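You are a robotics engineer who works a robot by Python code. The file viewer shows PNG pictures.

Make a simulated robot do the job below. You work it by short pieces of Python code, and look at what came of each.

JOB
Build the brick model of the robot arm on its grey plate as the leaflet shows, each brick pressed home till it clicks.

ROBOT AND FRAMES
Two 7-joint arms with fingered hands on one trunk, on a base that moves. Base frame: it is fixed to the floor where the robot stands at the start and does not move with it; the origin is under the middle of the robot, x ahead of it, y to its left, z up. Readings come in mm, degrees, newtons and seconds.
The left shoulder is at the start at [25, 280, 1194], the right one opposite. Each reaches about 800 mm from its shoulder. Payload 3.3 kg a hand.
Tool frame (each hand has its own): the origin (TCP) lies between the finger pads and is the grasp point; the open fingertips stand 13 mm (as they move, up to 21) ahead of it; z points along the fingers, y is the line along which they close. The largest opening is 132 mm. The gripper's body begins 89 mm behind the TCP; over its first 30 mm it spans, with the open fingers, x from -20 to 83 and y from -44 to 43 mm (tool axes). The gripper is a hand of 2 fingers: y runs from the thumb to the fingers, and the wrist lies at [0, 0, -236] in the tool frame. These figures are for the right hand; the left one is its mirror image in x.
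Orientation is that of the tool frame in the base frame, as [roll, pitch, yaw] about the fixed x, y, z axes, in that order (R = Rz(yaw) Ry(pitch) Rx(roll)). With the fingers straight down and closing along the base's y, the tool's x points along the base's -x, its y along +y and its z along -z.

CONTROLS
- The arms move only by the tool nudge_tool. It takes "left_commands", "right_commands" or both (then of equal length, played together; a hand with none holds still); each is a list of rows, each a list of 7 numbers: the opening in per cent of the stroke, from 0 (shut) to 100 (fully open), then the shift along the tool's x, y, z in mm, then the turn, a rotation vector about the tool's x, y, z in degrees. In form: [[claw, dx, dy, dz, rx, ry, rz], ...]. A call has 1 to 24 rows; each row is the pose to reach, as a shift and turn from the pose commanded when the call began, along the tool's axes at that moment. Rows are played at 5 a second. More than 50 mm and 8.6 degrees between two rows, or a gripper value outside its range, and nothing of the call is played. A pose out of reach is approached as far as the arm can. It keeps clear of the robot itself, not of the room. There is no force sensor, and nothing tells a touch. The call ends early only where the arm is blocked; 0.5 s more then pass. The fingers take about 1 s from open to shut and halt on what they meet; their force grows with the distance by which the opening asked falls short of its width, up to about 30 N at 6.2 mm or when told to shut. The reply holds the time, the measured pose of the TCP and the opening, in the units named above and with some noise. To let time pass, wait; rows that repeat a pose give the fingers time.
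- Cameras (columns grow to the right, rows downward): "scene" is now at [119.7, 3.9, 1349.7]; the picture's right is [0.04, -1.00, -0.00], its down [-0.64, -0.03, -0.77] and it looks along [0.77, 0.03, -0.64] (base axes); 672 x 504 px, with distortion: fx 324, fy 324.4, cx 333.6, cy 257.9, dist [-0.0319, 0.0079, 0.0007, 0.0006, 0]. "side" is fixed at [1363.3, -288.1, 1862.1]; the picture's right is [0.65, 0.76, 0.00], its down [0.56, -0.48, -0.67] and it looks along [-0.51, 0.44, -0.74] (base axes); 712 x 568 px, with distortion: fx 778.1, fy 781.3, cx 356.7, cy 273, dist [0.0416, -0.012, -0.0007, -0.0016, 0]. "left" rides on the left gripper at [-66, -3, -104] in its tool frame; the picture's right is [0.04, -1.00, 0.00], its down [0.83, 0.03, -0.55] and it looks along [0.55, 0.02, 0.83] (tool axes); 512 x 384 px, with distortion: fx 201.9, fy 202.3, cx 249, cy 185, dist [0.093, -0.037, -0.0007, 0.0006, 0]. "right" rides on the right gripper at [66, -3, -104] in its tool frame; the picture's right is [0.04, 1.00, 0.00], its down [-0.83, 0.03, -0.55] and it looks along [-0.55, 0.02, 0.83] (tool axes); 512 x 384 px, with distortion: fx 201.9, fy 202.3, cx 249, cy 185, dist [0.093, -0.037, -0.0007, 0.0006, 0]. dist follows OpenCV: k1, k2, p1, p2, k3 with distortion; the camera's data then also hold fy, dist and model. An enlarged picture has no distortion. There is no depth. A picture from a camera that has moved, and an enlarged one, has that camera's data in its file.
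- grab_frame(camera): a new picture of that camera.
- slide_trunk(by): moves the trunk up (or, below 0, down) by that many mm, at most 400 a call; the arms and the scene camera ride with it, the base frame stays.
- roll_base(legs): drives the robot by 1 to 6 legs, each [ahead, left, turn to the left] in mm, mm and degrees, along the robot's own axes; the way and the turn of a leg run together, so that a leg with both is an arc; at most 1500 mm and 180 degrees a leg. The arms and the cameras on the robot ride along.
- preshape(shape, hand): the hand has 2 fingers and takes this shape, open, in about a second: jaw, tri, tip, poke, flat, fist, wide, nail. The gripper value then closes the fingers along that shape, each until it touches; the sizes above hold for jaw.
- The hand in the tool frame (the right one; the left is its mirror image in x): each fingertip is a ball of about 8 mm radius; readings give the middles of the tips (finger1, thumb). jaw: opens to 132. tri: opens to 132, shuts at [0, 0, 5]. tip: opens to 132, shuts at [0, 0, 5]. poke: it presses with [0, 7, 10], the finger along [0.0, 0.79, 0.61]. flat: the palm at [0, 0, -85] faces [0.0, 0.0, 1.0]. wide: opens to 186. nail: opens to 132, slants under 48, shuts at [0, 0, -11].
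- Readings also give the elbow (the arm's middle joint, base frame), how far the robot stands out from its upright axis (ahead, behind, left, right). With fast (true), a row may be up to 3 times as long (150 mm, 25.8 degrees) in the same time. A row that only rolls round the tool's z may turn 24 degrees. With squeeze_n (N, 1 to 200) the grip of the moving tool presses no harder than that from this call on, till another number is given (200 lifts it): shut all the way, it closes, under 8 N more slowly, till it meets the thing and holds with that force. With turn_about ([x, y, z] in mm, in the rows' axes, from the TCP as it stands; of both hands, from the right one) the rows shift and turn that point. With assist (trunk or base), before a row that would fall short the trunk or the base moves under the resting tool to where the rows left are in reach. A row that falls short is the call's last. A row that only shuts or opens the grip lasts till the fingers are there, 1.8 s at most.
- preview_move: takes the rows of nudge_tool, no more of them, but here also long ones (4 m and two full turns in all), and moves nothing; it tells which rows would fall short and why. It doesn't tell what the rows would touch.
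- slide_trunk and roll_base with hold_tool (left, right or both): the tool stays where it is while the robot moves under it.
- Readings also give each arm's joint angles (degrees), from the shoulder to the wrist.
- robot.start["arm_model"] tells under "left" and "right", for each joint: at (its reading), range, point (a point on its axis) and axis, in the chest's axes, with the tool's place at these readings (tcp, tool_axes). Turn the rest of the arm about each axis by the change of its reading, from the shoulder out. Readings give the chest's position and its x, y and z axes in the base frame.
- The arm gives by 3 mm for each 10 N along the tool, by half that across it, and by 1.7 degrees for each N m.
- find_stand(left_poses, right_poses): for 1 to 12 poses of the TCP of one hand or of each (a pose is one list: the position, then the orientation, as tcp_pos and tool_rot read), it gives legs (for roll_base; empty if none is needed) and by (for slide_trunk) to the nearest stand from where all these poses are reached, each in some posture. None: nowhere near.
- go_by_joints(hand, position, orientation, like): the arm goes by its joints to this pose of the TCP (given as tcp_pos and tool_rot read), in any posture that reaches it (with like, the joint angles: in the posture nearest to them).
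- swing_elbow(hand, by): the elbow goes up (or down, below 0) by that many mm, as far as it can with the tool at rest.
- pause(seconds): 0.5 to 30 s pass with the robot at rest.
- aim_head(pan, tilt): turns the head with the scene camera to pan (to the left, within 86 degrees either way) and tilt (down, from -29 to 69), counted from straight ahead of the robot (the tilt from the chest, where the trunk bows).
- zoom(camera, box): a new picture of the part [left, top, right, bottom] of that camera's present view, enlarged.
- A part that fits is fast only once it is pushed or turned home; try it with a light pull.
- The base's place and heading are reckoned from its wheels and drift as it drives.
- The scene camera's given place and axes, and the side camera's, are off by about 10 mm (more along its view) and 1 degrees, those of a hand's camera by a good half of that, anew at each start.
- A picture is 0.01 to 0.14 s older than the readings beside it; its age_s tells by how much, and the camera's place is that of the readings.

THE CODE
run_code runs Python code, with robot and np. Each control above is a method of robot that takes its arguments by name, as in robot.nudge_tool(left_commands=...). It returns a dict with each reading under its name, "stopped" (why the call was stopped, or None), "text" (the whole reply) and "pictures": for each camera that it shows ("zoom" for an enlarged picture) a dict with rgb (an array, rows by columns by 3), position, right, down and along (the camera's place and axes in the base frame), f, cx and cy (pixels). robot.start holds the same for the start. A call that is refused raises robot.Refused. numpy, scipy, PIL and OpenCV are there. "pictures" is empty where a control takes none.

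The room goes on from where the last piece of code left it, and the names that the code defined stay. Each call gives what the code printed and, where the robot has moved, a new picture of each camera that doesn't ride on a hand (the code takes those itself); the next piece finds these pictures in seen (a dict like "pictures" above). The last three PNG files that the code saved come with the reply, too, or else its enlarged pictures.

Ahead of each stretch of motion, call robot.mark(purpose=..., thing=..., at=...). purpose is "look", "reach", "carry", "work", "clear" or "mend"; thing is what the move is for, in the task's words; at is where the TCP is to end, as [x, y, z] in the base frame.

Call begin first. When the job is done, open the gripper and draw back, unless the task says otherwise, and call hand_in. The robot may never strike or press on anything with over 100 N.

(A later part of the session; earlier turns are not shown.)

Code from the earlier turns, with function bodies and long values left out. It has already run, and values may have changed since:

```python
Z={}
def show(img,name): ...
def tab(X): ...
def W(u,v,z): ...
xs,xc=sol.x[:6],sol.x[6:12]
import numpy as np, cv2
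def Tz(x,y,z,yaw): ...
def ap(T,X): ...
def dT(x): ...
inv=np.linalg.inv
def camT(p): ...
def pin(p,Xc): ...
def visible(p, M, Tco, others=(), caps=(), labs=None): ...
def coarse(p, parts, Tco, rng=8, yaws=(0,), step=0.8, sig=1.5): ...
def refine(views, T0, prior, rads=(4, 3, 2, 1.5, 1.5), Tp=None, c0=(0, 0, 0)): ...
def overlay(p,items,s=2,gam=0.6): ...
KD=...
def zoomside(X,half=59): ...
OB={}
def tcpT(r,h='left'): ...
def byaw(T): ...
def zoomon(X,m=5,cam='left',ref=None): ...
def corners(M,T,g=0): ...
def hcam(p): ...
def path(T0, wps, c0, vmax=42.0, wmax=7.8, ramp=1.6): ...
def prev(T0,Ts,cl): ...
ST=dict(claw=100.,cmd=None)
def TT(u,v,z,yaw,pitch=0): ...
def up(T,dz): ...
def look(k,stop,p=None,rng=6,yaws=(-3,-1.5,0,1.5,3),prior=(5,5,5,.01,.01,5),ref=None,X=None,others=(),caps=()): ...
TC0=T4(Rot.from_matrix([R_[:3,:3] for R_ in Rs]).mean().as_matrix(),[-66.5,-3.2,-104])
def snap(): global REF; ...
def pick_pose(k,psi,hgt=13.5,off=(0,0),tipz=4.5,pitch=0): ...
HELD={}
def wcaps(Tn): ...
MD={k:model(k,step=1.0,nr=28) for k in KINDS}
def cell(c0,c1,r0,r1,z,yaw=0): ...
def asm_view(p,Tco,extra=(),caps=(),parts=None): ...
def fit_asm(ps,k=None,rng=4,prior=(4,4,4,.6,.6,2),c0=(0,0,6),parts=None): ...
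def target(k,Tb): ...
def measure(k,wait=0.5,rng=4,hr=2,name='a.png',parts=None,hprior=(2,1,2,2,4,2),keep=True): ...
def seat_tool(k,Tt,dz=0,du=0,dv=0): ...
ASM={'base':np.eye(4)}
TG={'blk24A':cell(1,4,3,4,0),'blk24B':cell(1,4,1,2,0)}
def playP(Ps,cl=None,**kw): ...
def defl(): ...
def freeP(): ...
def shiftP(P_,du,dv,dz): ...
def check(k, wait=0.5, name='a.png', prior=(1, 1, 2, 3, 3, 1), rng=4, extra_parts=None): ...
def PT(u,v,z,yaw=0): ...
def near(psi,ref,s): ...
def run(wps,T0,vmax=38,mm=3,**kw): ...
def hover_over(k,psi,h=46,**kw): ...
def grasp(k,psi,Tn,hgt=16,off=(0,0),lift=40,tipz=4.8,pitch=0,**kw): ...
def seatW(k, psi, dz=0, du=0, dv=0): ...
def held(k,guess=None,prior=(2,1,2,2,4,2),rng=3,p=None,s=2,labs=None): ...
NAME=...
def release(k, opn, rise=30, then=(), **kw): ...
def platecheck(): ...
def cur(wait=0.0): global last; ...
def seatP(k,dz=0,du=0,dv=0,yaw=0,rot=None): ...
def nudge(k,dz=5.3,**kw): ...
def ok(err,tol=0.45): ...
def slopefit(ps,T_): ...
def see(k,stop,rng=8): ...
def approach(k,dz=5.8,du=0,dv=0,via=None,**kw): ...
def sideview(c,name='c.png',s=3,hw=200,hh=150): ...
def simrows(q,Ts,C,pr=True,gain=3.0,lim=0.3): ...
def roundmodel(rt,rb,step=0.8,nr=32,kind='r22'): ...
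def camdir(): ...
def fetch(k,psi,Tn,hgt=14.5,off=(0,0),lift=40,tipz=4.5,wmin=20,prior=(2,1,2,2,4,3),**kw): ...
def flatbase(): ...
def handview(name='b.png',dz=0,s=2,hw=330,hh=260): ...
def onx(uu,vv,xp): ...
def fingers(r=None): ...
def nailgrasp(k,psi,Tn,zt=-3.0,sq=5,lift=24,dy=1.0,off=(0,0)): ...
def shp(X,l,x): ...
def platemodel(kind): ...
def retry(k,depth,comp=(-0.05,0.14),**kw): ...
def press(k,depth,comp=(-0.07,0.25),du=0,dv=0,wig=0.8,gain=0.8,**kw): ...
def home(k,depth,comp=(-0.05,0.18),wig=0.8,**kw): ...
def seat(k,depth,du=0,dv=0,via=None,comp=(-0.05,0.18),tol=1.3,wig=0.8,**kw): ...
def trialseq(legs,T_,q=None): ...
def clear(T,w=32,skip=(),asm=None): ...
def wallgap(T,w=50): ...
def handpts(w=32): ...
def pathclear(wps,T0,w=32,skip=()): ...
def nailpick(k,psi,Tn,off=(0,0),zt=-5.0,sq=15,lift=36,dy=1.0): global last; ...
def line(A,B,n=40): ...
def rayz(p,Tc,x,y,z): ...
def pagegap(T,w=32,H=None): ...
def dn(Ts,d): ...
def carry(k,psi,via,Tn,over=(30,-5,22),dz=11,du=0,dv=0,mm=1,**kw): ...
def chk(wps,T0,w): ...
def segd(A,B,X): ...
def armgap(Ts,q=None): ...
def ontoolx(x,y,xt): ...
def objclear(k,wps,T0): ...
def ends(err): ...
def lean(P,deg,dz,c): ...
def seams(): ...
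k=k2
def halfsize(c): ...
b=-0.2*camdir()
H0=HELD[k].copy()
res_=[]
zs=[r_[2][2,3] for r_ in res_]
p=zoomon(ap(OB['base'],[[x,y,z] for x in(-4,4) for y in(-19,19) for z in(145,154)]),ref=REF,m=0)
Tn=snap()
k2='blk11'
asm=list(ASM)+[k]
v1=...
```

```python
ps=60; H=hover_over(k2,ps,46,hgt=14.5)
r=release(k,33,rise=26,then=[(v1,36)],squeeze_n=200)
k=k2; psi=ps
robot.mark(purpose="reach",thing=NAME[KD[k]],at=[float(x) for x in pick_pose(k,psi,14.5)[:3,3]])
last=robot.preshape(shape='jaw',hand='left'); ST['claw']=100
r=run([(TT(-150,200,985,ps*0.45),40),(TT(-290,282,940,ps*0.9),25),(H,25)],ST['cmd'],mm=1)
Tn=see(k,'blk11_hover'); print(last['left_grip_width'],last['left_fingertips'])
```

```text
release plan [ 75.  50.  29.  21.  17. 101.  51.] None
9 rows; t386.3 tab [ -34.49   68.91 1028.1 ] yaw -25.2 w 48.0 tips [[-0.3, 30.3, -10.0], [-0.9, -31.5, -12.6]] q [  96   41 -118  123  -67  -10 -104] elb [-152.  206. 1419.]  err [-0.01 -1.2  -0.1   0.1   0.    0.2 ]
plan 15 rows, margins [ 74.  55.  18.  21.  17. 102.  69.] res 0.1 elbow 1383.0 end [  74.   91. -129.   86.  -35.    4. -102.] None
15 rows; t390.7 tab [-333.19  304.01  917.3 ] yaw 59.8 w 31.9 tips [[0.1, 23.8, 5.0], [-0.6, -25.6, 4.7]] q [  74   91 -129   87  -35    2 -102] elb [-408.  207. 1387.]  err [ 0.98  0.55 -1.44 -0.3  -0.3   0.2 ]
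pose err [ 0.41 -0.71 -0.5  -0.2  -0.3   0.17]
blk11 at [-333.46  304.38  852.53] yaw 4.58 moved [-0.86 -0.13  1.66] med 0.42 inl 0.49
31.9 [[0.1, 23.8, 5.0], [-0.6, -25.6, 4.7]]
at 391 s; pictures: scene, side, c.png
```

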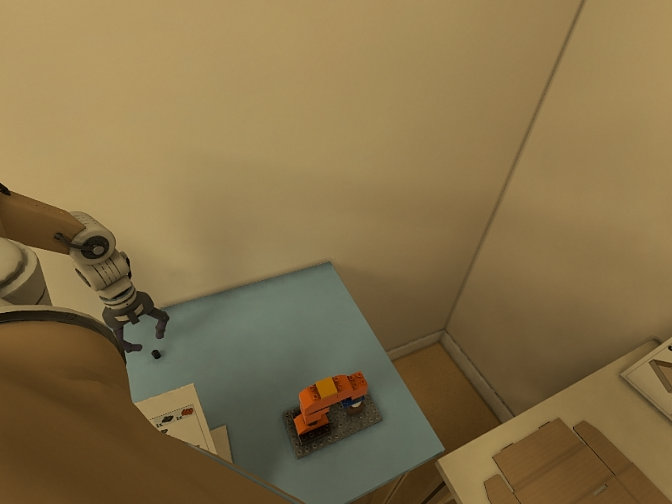

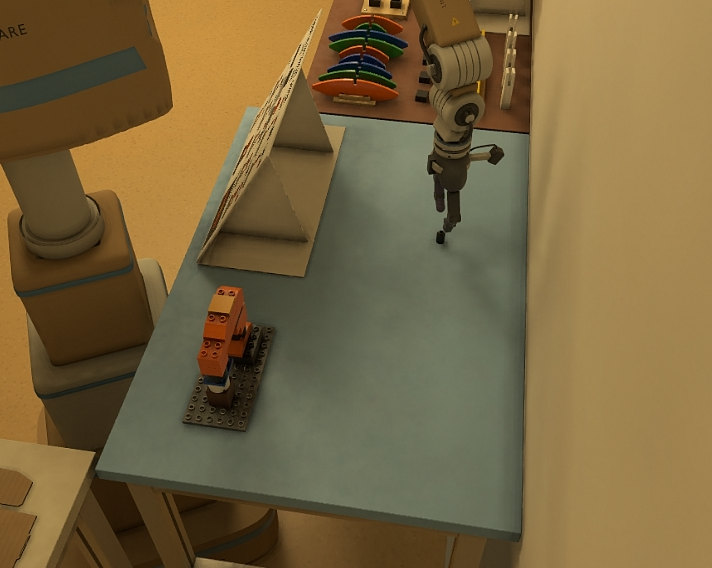

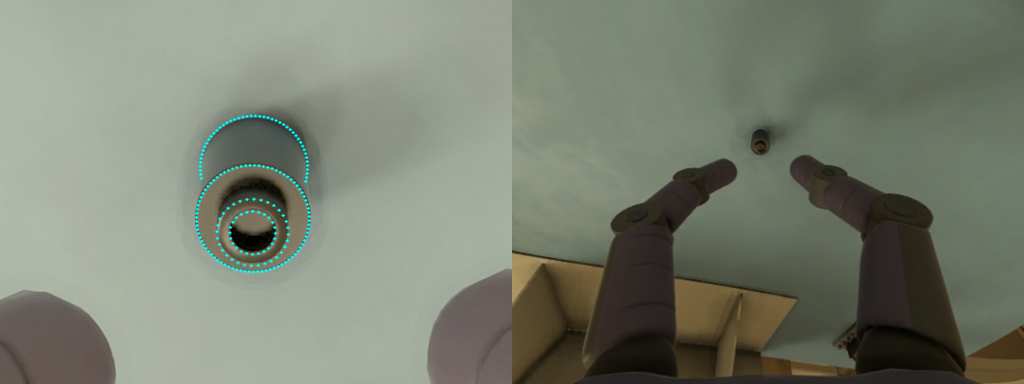

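```python
import os,glob
print(os.getcwd(),[(f,os.path.getsize(f)//1000) for f in glob.glob('*.png')])
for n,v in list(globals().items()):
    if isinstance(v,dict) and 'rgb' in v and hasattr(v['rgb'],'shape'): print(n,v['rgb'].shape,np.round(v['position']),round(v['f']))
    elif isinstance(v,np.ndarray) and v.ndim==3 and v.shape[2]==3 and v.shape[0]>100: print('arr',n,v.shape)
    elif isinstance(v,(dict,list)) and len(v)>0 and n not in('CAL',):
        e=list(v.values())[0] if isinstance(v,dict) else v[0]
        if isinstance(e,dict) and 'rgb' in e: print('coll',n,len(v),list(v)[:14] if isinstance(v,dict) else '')
```

```text
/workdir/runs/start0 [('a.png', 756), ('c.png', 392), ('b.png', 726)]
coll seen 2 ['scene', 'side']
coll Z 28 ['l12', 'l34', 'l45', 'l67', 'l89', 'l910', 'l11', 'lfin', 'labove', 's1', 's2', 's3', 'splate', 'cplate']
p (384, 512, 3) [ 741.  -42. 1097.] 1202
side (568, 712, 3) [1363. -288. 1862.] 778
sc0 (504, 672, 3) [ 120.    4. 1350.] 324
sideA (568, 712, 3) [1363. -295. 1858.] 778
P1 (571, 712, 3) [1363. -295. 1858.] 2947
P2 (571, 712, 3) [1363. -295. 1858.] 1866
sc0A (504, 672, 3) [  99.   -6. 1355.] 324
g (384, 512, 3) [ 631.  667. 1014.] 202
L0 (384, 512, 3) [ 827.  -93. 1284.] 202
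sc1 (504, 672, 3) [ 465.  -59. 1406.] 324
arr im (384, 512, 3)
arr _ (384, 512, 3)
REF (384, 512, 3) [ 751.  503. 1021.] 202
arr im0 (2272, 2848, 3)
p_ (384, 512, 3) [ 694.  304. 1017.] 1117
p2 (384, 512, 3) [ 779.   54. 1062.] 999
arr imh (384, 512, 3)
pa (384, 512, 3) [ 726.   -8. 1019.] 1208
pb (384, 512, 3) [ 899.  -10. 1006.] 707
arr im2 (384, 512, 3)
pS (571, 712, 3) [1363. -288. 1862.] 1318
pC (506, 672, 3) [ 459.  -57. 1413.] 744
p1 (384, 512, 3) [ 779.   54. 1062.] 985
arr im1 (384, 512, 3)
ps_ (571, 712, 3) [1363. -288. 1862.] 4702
at 391 s; pictures: none, as the robot has not moved
```

```python
print({n:Z[n]['rgb'].shape for n in Z})
show(np.hstack([Z['l11']['rgb'],Z['lfin']['rgb']]) if Z['l11']['rgb'].shape==Z['lfin']['rgb'].shape else Z['l11']['rgb'],'a.png')
show(np.hstack([Z['labove']['rgb'],Z['l910']['rgb']]) if Z['labove']['rgb'].shape==Z['l910']['rgb'].shape else Z['labove']['rgb'],'b.png')
pm=robot.zoom(camera='scene',box=[268,362,398,466])['pictures']['zoom']; show(overlay(pm,[],s=2),'c.png')
```

```text
{'l12': (506, 672, 3), 'l34': (506, 672, 3), 'l45': (506, 672, 3), 'l67': (506, 672, 3), 'l89': (506, 672, 3), 'l910': (506, 672, 3), 'l11': (506, 672, 3), 'lfin': (506, 672, 3), 'labove': (506, 672, 3), 's1': (571, 712, 3), 's2': (571, 712, 3), 's3': (571, 712, 3), 'splate': (571, 712, 3), 'cplate': (506, 672, 3), 'cbr': (506, 672, 3), 'lh': (506, 672, 3), 'lh2': (571, 712, 3), 'base': (571, 712, 3), 'tip1': (571, 712, 3), 'tip2': (506, 672, 3), 'floor': (506, 672, 3), 'ped1': (571, 712, 3), 'ped2': (571, 712, 3), 'h0': (384, 512, 3), 'c1': (506, 672, 3), 'tips1': (384, 512, 3), 'stud1': (384, 512, 3), 'stud2': (384, 512, 3)}
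at 391 s; pictures: a.png, b.png, c.png
```

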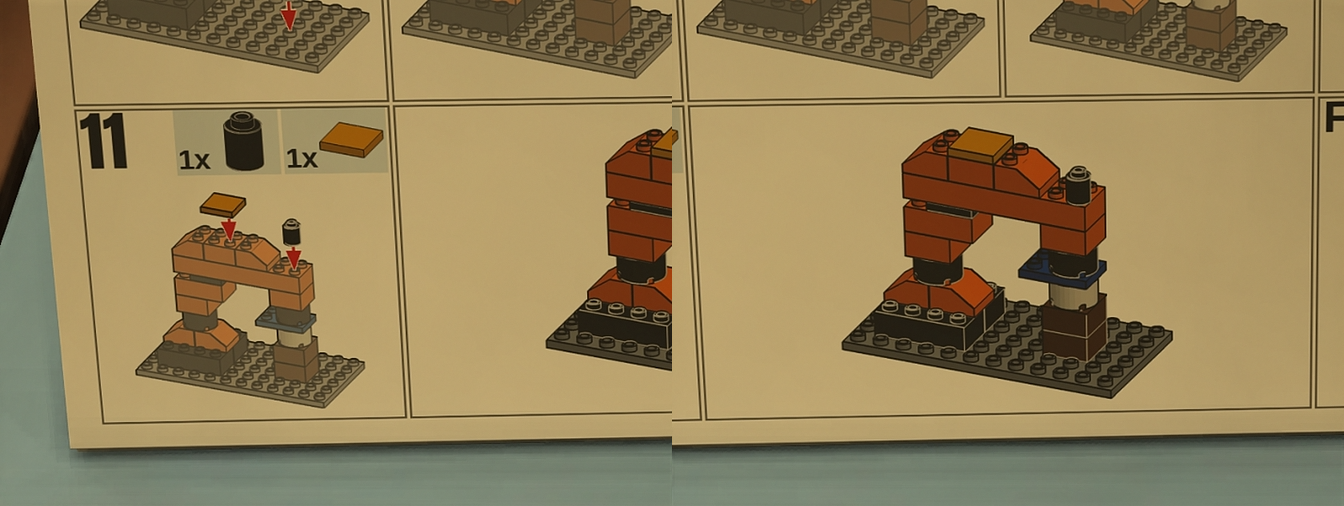

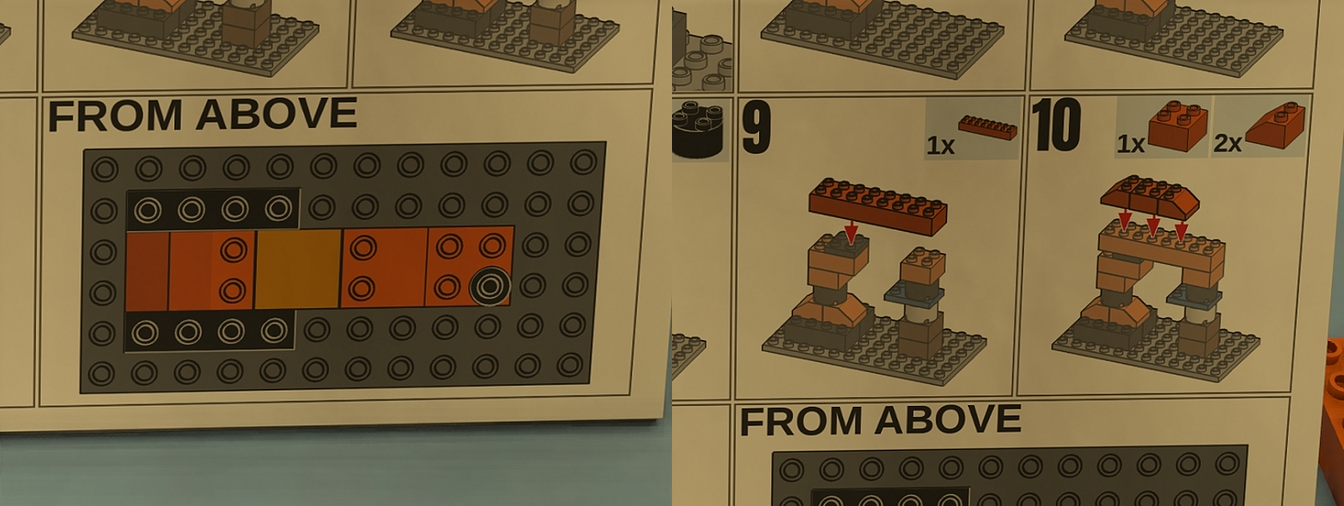

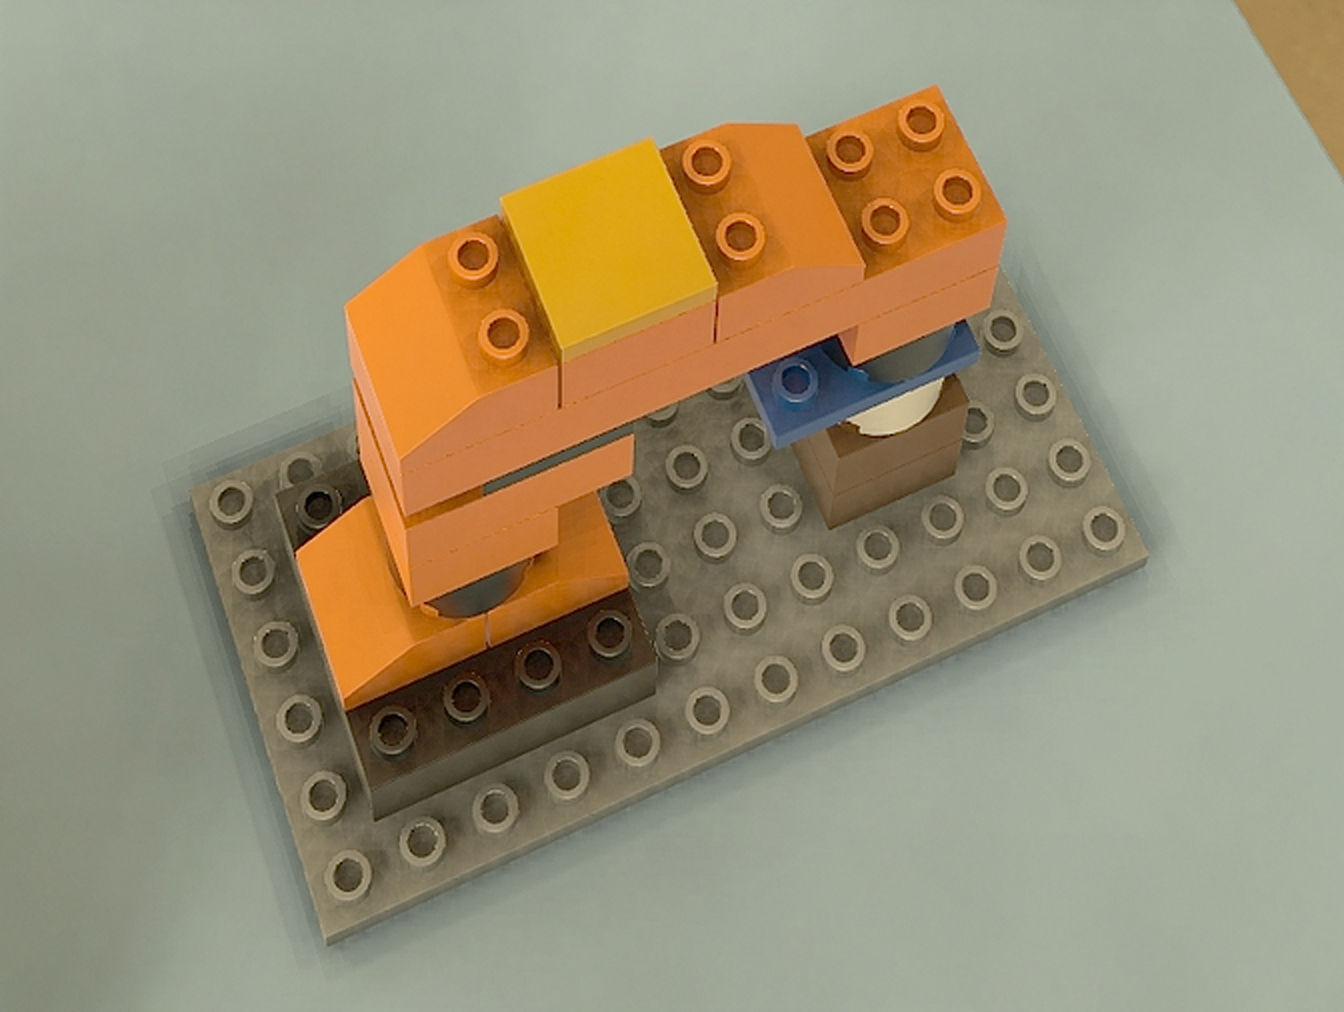

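```python
Tn=snap(); OB[k][2,3]=851.2
T,im=look(k,'blk11_hover2',ref=REF,rng=3,yaws=(0,),prior=(5,5,0.05,.01,.01,.01),caps=wcaps(Tn)); OB[k]=T; show(im,'a.png')
grasp(k,psi,Tn,hgt=14.5,off=(0,0),tipz=4.8,lift=40,squeeze_n=22)
Tn=cur(0); print(last['left_grip_width'],last['left_fingertips'])
H0=HELD[k].copy(); res_=[]
for dz in(1,-1,-3):
    T=H0.copy(); T[2,3]+=dz; T1,im=held(k,guess=T,rng=3,s=1,prior=(2,2,3,2,3,.01)); res_.append((ST['inl'],dz,T1,im))
show(np.hstack([r_[3] for r_ in res_]),'b.png')
handview('c.png')
```

```text
blk11 at [-333.34  303.92  851.2 ] yaw 4.58 moved [-0.27 -0.39 -0.  ] med 0.58 inl 0.46
grasp plan [ 98.  57.  17.  58.  50. 108.  71.] None
10 rows; t394.6 tab [-336.06  302.65  911.9 ] yaw 59.8 w 12.2 tips [[-0.6, 13.1, 4.2], [0.5, -12.1, 3.8]] q [  62   90 -119   86  -32    4 -102] elb [-408.  207. 1388.]  err [ 0.29  2.99 -1.4   0.2   0.1   0.2 ]
12.2 [[-0.6, 13.1, 4.2], [0.5, -12.1, 3.8]]
held blk11 shift [ 0.06  0.38  0.78 -1.09 -0.47 -0.  ] sd [0.11 0.14 0.32 0.18 0.17 0.01] med 0.19 inl 0.74 top in tool [-0.35  0.16  0.32]
held blk11 shift [ 0.06  0.39 -1.27 -1.11 -0.44 -0.  ] sd [0.11 0.14 0.33 0.18 0.17 0.01] med 0.19 inl 0.75 top in tool [-0.35  0.17  0.37]
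held blk11 shift [ 0.07  0.4  -3.22 -1.12 -0.43 -0.  ] sd [0.11 0.14 0.32 0.18 0.17 0.01] med 0.19 inl 0.75 top in tool [-0.37  0.17  0.32]
at 395 s; pictures: scene, side, a.png, b.png, c.png
```

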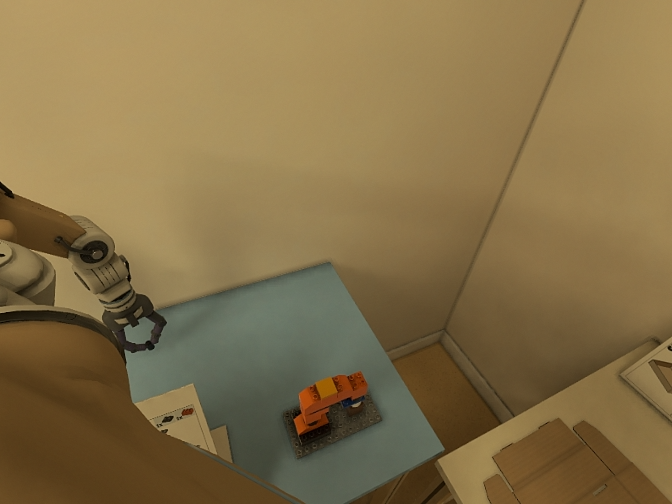

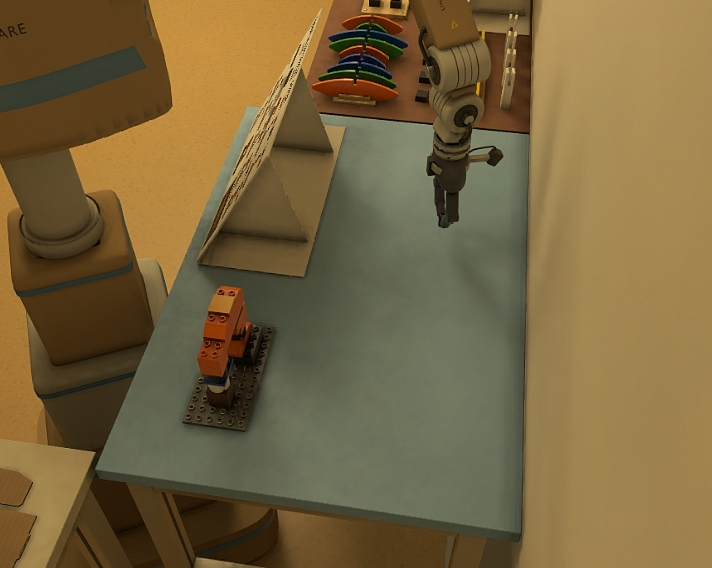

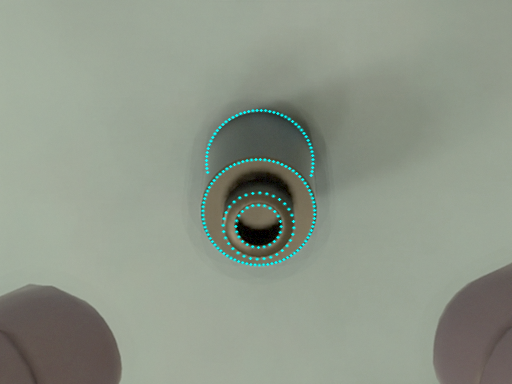

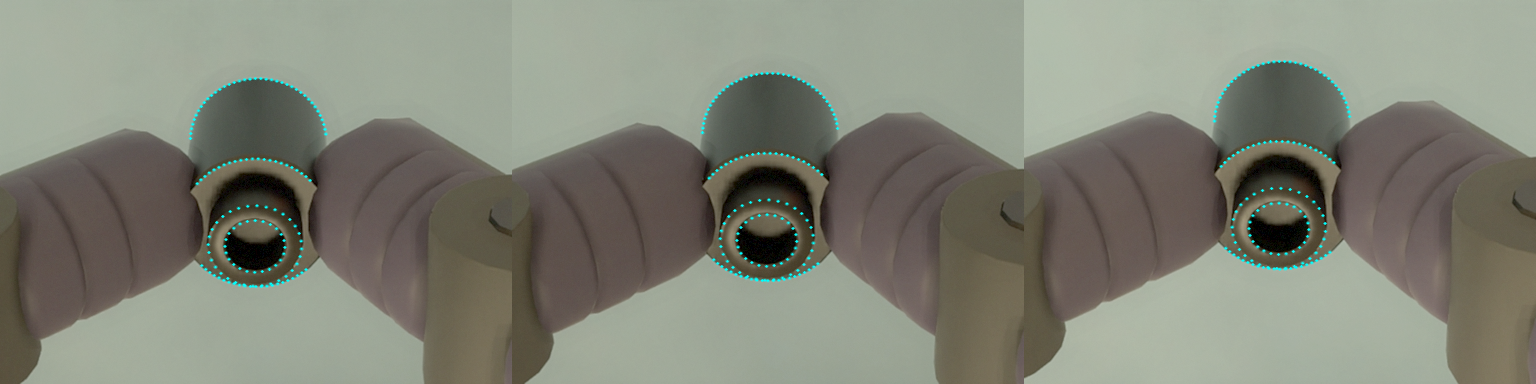

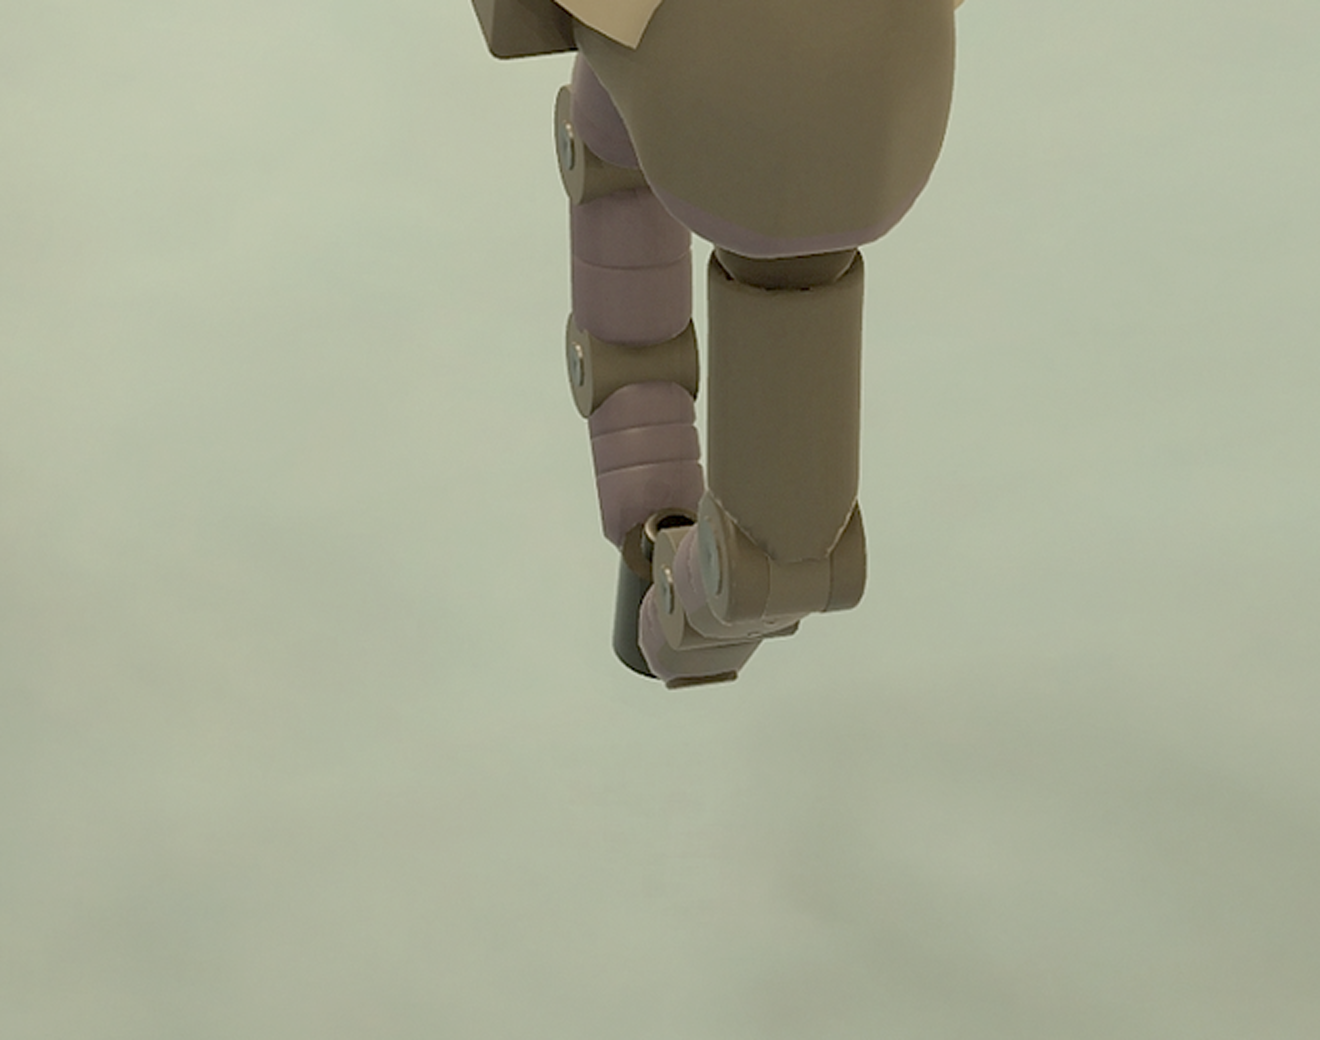

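```python
HELD[k]=res_[1][2]; pp=85.6
OB['base']=Tz(*W(5.4,8.3,851),-49.6)
via=[TT(-280,275,945,psi),TT(-115,185,995,72),TT(40,62,1030,pp)]
wp=via+[seatW(k,pp,24,1,12),seatW(k,pp,13)]
asm=list(ASM); print(objclear(k,wp,Tn),chk(wp,Tn,16))
Tn,Tt,err=carry(k,pp,via,Tn,over=(24,1,12),dz=13,hprior=(1,1,1.5,1.5,2,.01))
sideview(TG[k][:3,3]+[0,0,10])
```

```text
[357, 342, 327, 311, 295, 279, 263, 248, 234, 220, 206, 194, 179, 163, 148, 133, 119, 107, 96, 84, 72, 60, 48, 36, 26, 14, 15, 13, 9] ('page', 127.8, 'model', (5.4, 'slopeD'))
plan 16 rows, margins [ 84.  41.  30.  30.   6. 102.  71.] res 0.1 elbow 1372.0 end [  85.   18. -105.   97.  -75.   -6.    6.] None
16 rows; t398.9 tab [  64.04    1.95 1008.5 ] yaw 86.1 w 12.1 tips [[-0.6, 13.1, 4.2], [0.5, -12.1, 3.8]] q [  87   18 -109   98  -71   -4    7] elb [ -64.  137. 1386.]  err [ 0.3  -3.03  3.01 -0.41  0.08 -0.28]
held blk11 shift [-0.33 -0.48 -0.6   0.11 -0.34 -0.  ] sd [0.11 0.13 0.3  0.21 0.21 0.01] med 0.25 inl 0.68 top in tool [0.23 0.16 0.96]
asm shift [ 0.08  0.94  0.41 -0.22  0.24  0.03] sd [0.02 0.03 0.09 0.02 0.02 0.03] med 0.27 inl 0.74 n 2459
>> blk11 off seat (u,v,z,ru,rv,rz): [ 2.64  0.59 10.28  0.25  0.13  0.28]
at 399 s; pictures: scene, side, a.png, c.png
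```

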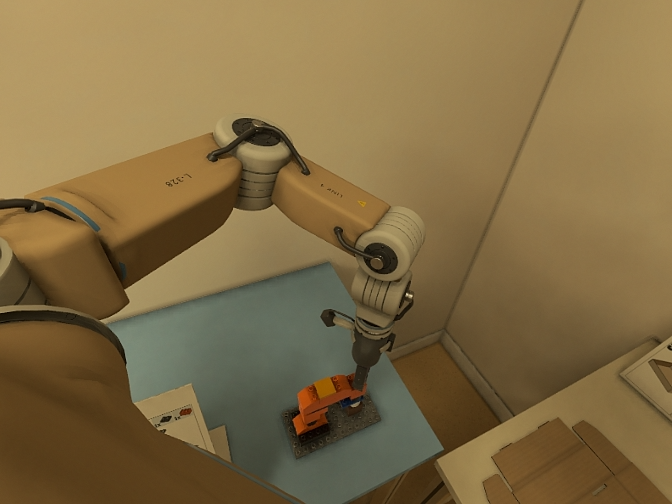

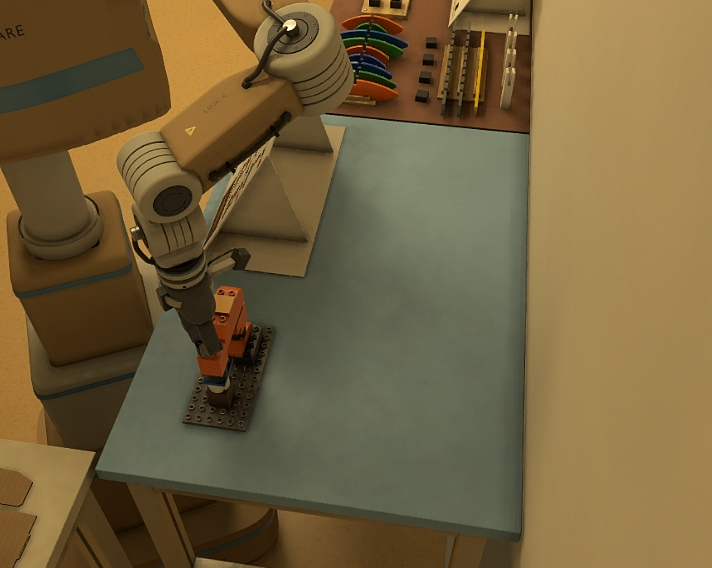

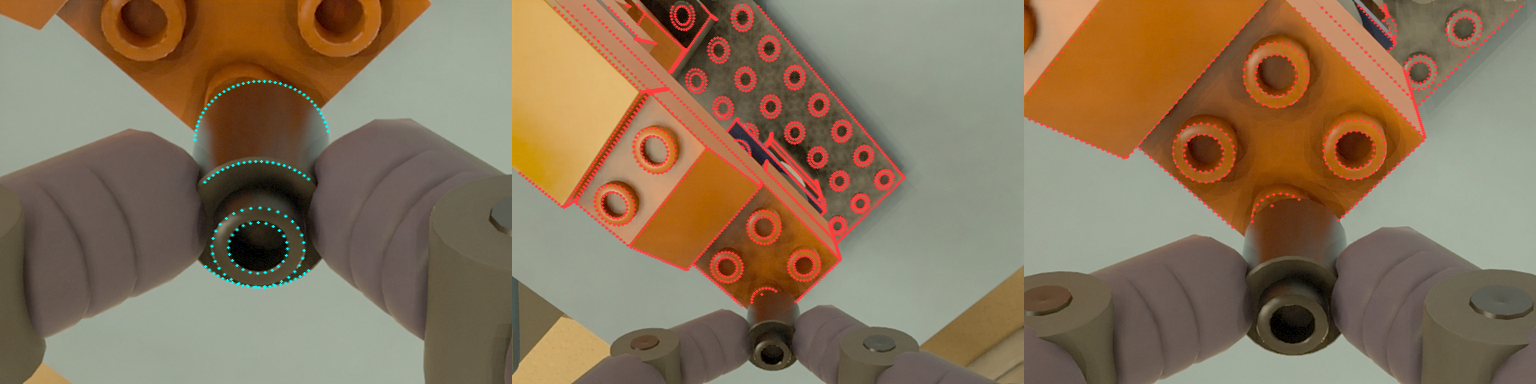

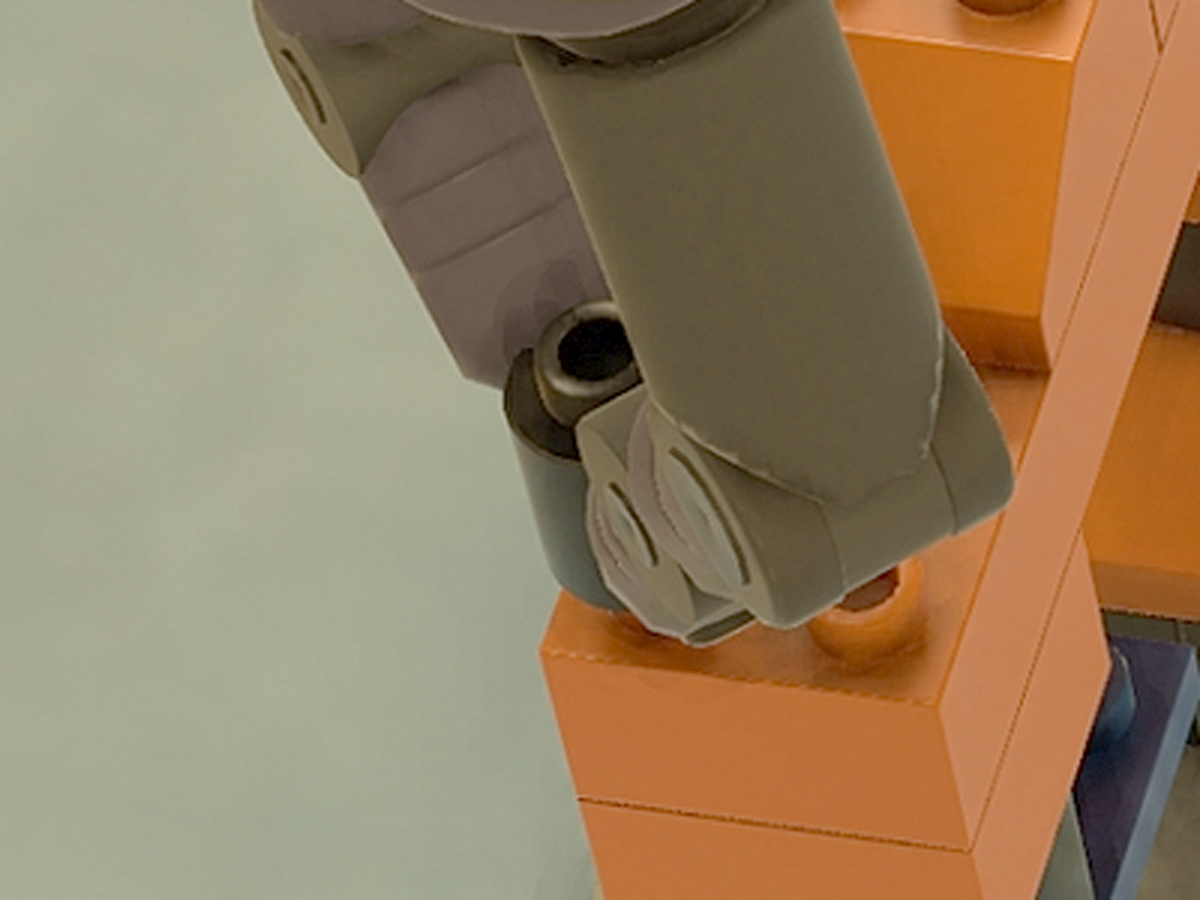

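```python
def sideplate(c,parts):
    Xs=ap(Tz(*W(3,4.5,849),byaw(OB['base'])),[c])[0]; p=zoomside(Xs); Tcw=inv(camT(p)@dT(xs))
    Tn=camT(REF)@inv(TC0); Pn=inv(OB['base'])@Tn; B=Tz(*W(2.5,4.5,849),byaw(OB['base']))
    def pts(B):
        Tc=Tcw@B; caps=[(ap(Tc@Pn,A),ap(Tc@Pn,B_),r_+3) for A,B_,r_ in fingers()]+[(ap(Tc@Pn,np.array([0,s*52,-47.])),ap(Tc@Pn,np.array([0,s*33,-100.])),17) for s in(-1,1)]+[(ap(Tc@Pn,np.array([0,-25,-110.])),ap(Tc@Pn,np.array([0,25,-110.])),30)]
        X=[];Tg_=[]
        for o in parts:
            Mo=MD[KD[o]]; oth=[(MD[KD[q]],Tc@ASM[q]) for q in ASM if q not in(o,'base')]
            i=visible(p,Mo,Tc@ASM[o],oth,caps); X.append(ap(ASM[o],Mo['pts'][i])); Tg_.append(Mo['tan'][i]@ASM[o][:3,:3].T)
        return np.vstack(X),np.vstack(Tg_),caps
    X,Tg_,caps=pts(B); Tco,b=coarse(p,[(X[::2],Tg_[::2])],Tcw@B,rng=7,yaws=(-.5,0,.5),step=0.5); B=inv(Tcw)@Tco
    for rads in((4,3),(2,1.5,1.5)):
        X,Tg_,caps=pts(B); B,inf=refine([(p,Tcw,X,Tg_)],B,(5,5,.01,.01,.01,2),rads=rads,c0=c)
    print('side plate',tab(B[:3,3]),byaw(B),'med %.2f inl %.2f'%(inf['med'],inf['inl'])); return p,Tcw@B,X,caps
def joint(k,name='a.png'):
    M=MD[KD[k]]; ps_,Tsp,X,caps=sideplate(TG[k][:3,3],['or28','or22C','slopeD','or22B','yellow','slopeC','blue','brownB'])
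    Tn=camT(REF)@inv(TC0); Pn=inv(OB['base'])@Tn; T0=Pn@HELD[k]
    ph=zoomon(corners(M,Tn@HELD[k],2),ref=REF,m=3); Thp=inv(hcam(REF))@OB['base']; ch=[(ap(Thp@Pn,A),ap(Thp@Pn,B_),r_) for A,B_,r_ in fingers()]
    caps=[(A,B_,r_-2) for A,B_,r_ in caps]
    T=T0
    for rads in((4,3),(2,1.5,1.5)):
        i=visible(ph,M,Thp@T,(),ch); j=visible(ps_,M,Tsp@T,(),caps)
        T,inf=refine([(ph,Thp,M['pts'][i],M['tan'][i]),(ps_,Tsp,M['pts'][j],M['tan'][j])],T,(2,2,2,2,2,.01),rads=rads,Tp=T0,c0=(0,0,M['h']))
    print('joint: bottom off seat',T[:3,3]-TG[k][:3,3],'was',T0[:3,3]-TG[k][:3,3],'axis',np.degrees(T[:2,2]),'sd',inf['sd'],'n side',np.sum(j) if j.dtype==bool else len(j),'top in tool',ap(inv(Pn)@T,[0,0,M['h']]))
    im=overlay(ps_,[(ap(Tsp,X),(255,60,60)),(ap(Tsp@T,M['pts'][j]),(0,255,255))],s=4); u,v=(pin(ps_,ap(Tsp,[TG[k][:3,3]]))[0]*4).astype(int)
    show(im[max(0,v-520):v+380,max(0,u-500):u+700],name); return inv(Pn)@T
Hj=joint(k)
```

```text
side plate [  3.52   4.86 849.  ] -49.40101515069062 med 0.36 inl 0.68
joint: bottom off seat [ 2.54  0.62 10.45] was [ 2.64  0.59 10.28] axis [ 0.23 -0.14] sd [0.05 0.05 0.12 0.19 0.2  0.01] n side 52 top in tool [0.15 0.16 0.8 ]
at 399 s; pictures: a.png
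```

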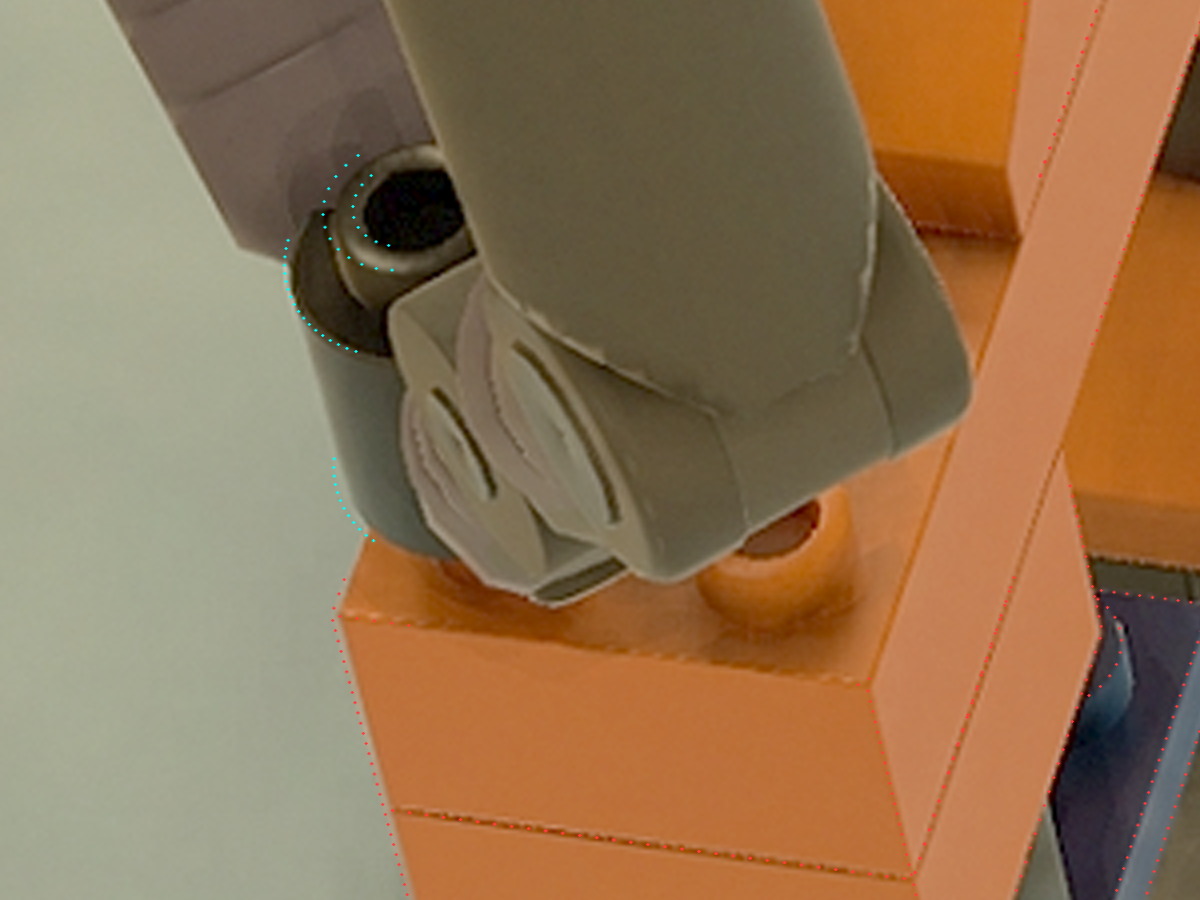

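```python
HELD[k]=Hj; hp=(0.5,1,0.15,1,1,.01)
err=approach(k,dz=5.8,name='b.png',hprior=hp)
b=-0.2*camdir(); print(b)
if np.linalg.norm(err[:2]-b)<1.3 and np.abs(err[3:5]).max()<1.2 and ST['inl']>0.5:
    press(k,9.0,(-0.07,0.12),b[0],b[1],wig=0.6,squeeze_n=200)
    Tn=cur(0); T=HELD[k].copy(); T[2,3]-=1.3; HELD[k]=T
    Tn,Tt,err=measure(k,hr=3,wait=0,hprior=(1,1,2,2,3,.01)); defl(); print(last['left_grip_width'])
    sideview(TG[k][:3,3]+[0,0,0])
```

```text
2 rows; t400.2 tab [  61.07    0.94 1003.9 ] yaw 86.1 w 12.1 tips [[-0.6, 13.1, 4.2], [0.5, -12.1, 3.8]] q [  87   18 -109   98  -71   -5    7] elb [ -68.  137. 1380.]  err [-0.37  0.69  1.33  0.05 -0.12 -0.27]
held blk11 shift [ 0.01 -0.02 -0.01  0.06 -0.06  0.  ] sd [0.06 0.07 0.13 0.19 0.21 0.01] med 0.26 inl 0.69 top in tool [0.15 0.14 0.81]
asm shift [ 0.29  0.68 -0.23  0.13 -0.1  -0.12] sd [0.03 0.03 0.09 0.02 0.02 0.03] med 0.27 inl 0.74 n 2412
>> blk11 off seat (u,v,z,ru,rv,rz): [-0.16  0.56  6.13  0.22  0.27  0.29]
   tool minus command (u,v,z): [-0.34  0.7   0.34] rot [ 0.   -0.01  0.29] plate [  5.48   9.81 851.3 ] -49.70
[ 0.18 -0.17]
9 rows; t402.8 tab [ 61.32  -0.46 995.6 ] yaw 85.5 w 13.5 tips [[-0.1, 13.4, 4.4], [0.5, -12.0, 2.7]] q [  86   18 -110   97  -70   -6    5] elb [ -63.  136. 1374.]  err [ 2.14  2.54 -5.39 -0.02 -0.02  0.21]
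held blk11 shift [-0.15 -0.04  0.43 -0.33  0.1   0.  ] sd [0.1  0.12 0.27 0.19 0.2  0.01] med 0.18 inl 0.67 top in tool [ 0.27  0.25 -0.92]
asm shift [-0.22 -0.87  0.02  0.04  0.11  0.19] sd [0.03 0.03 0.09 0.02 0.02 0.03] med 0.30 inl 0.73 n 2415
>> blk11 off seat (u,v,z,ru,rv,rz): [ 0.32 -0.23 -0.21  0.02 -0.2  -0.36]
   tool minus command (u,v,z): [ 0.55 -0.91  7.06] rot [-0.06 -0.17 -0.36] plate [  4.99   8.84 851.43] -49.51
13.5
at 403 s; pictures: scene, side, b.png, a.png, c.png
```

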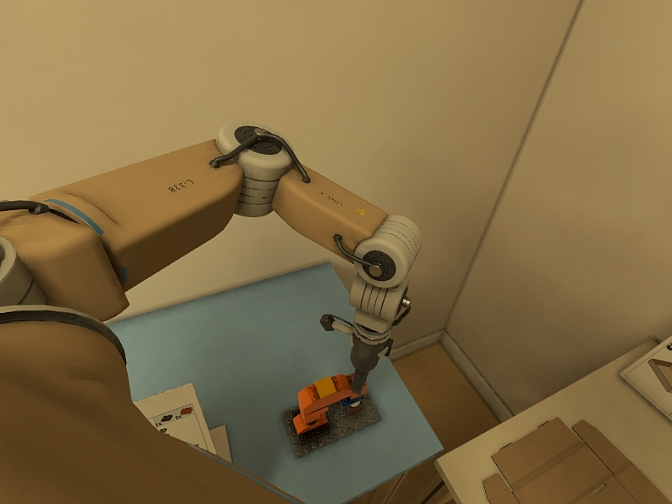

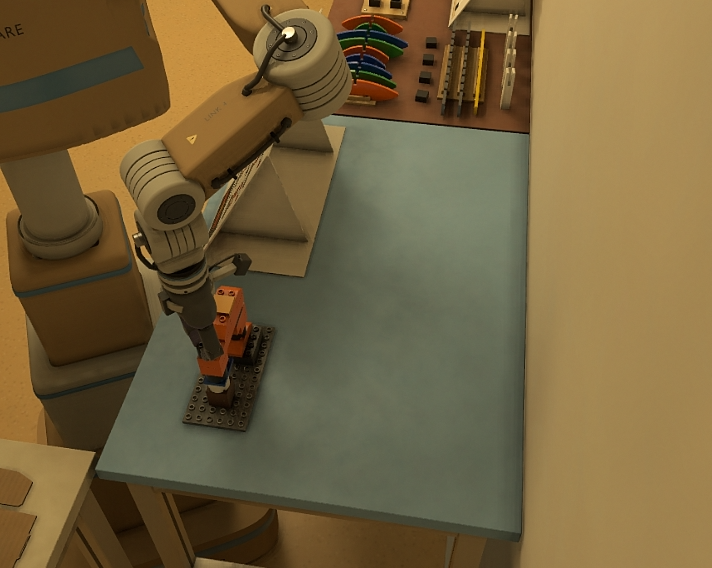

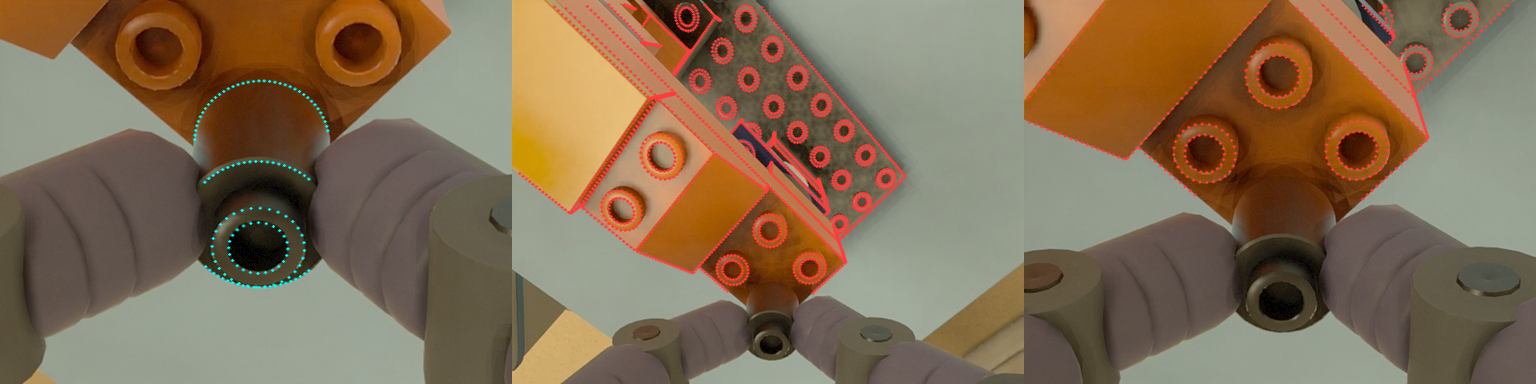

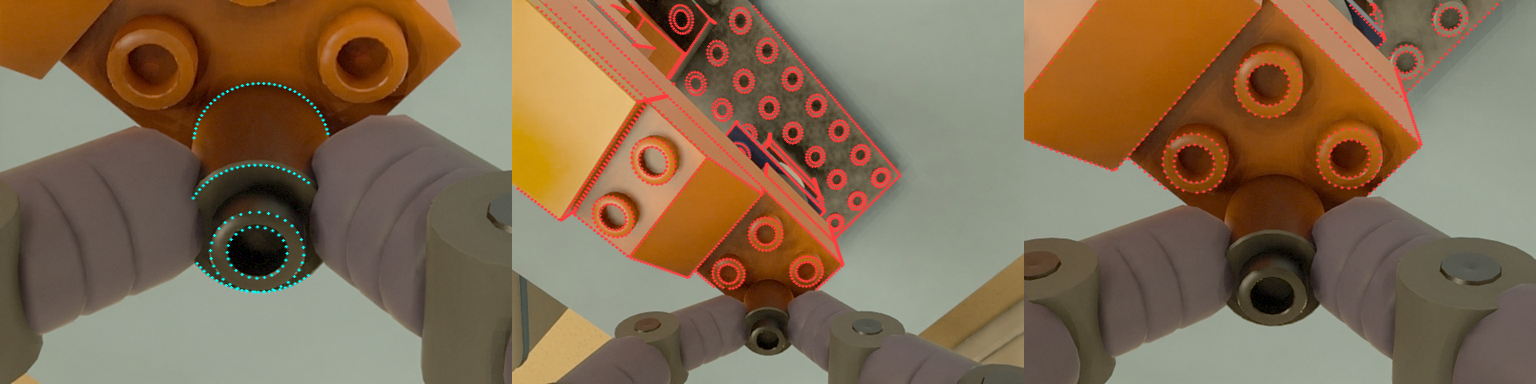

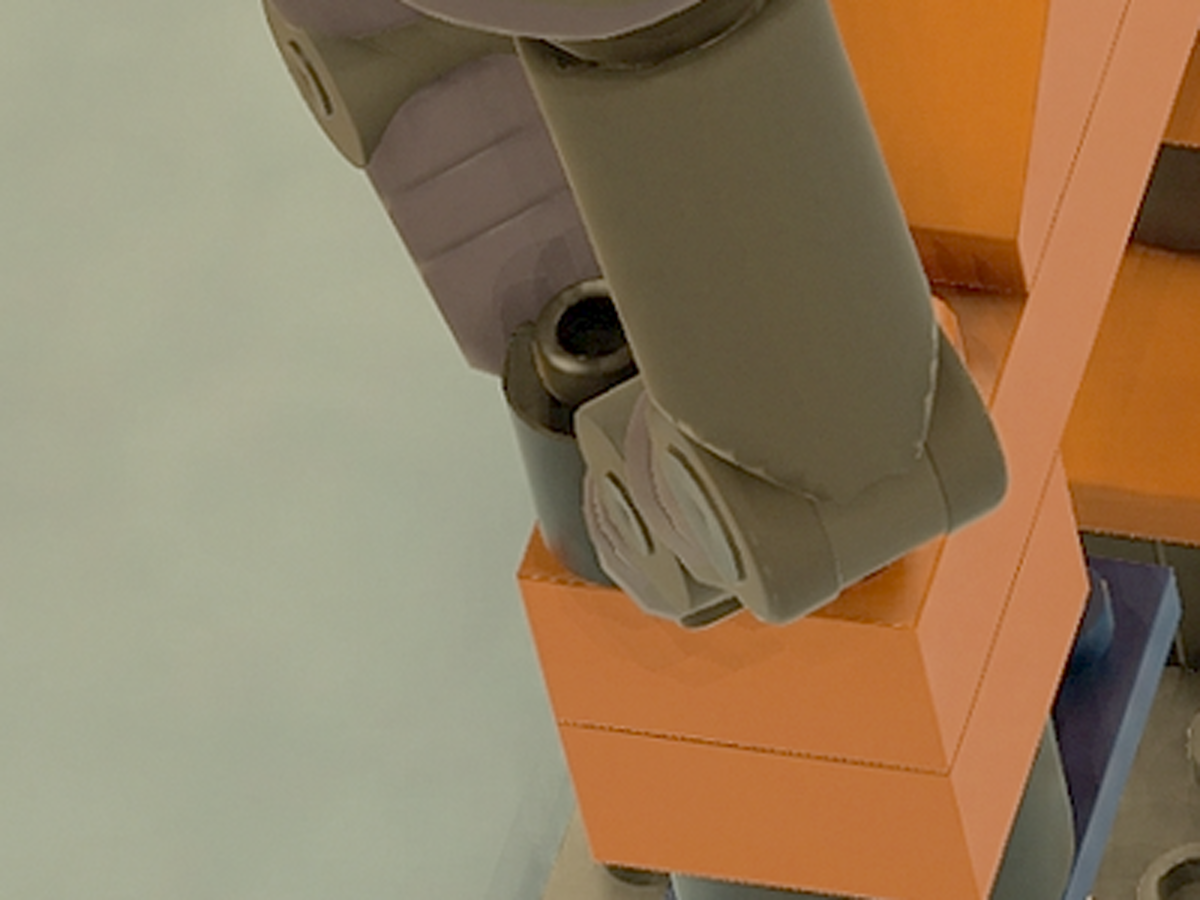

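```python
r=release(k,24,rise=38,then=[(TT(50,75,1075,70),80),(TT(30,160,1085,60),100)])
print(r['stopped'],last['left_grip_width'],tab(tcpT(last)[:3,3]))
pm=robot.zoom(camera='scene',box=[275,355,395,465])['pictures']['zoom']; show(overlay(pm,[],s=2),'a.png')
pq=robot.zoom(camera='side',box=[160,280,300,435])['pictures']['zoom']; show(overlay(pq,[],s=2),'b.png')
sideview(np.array([48,0,105]),s=3,hw=170,hh=170)
```

```text
release plan [ 64.  41.  28.  39.  11. 106. 130.] None
12 rows; t407.1 tab [  31.7   159.02 1084.4 ] yaw 59.5 w 131.6 tips [[0.0, 74.1, 4.7], [-0.4, -75.2, 4.9]] q [ 105   41 -117   99  -71    8  -42] elb [-158.  206. 1455.]  err [ 1.49 -1.27  0.6  -0.2   0.1   0.5 ]
None 131.6 [  31.7   159.02 1084.4 ]
at 407 s; pictures: scene, side, a.png, b.png, c.png
```

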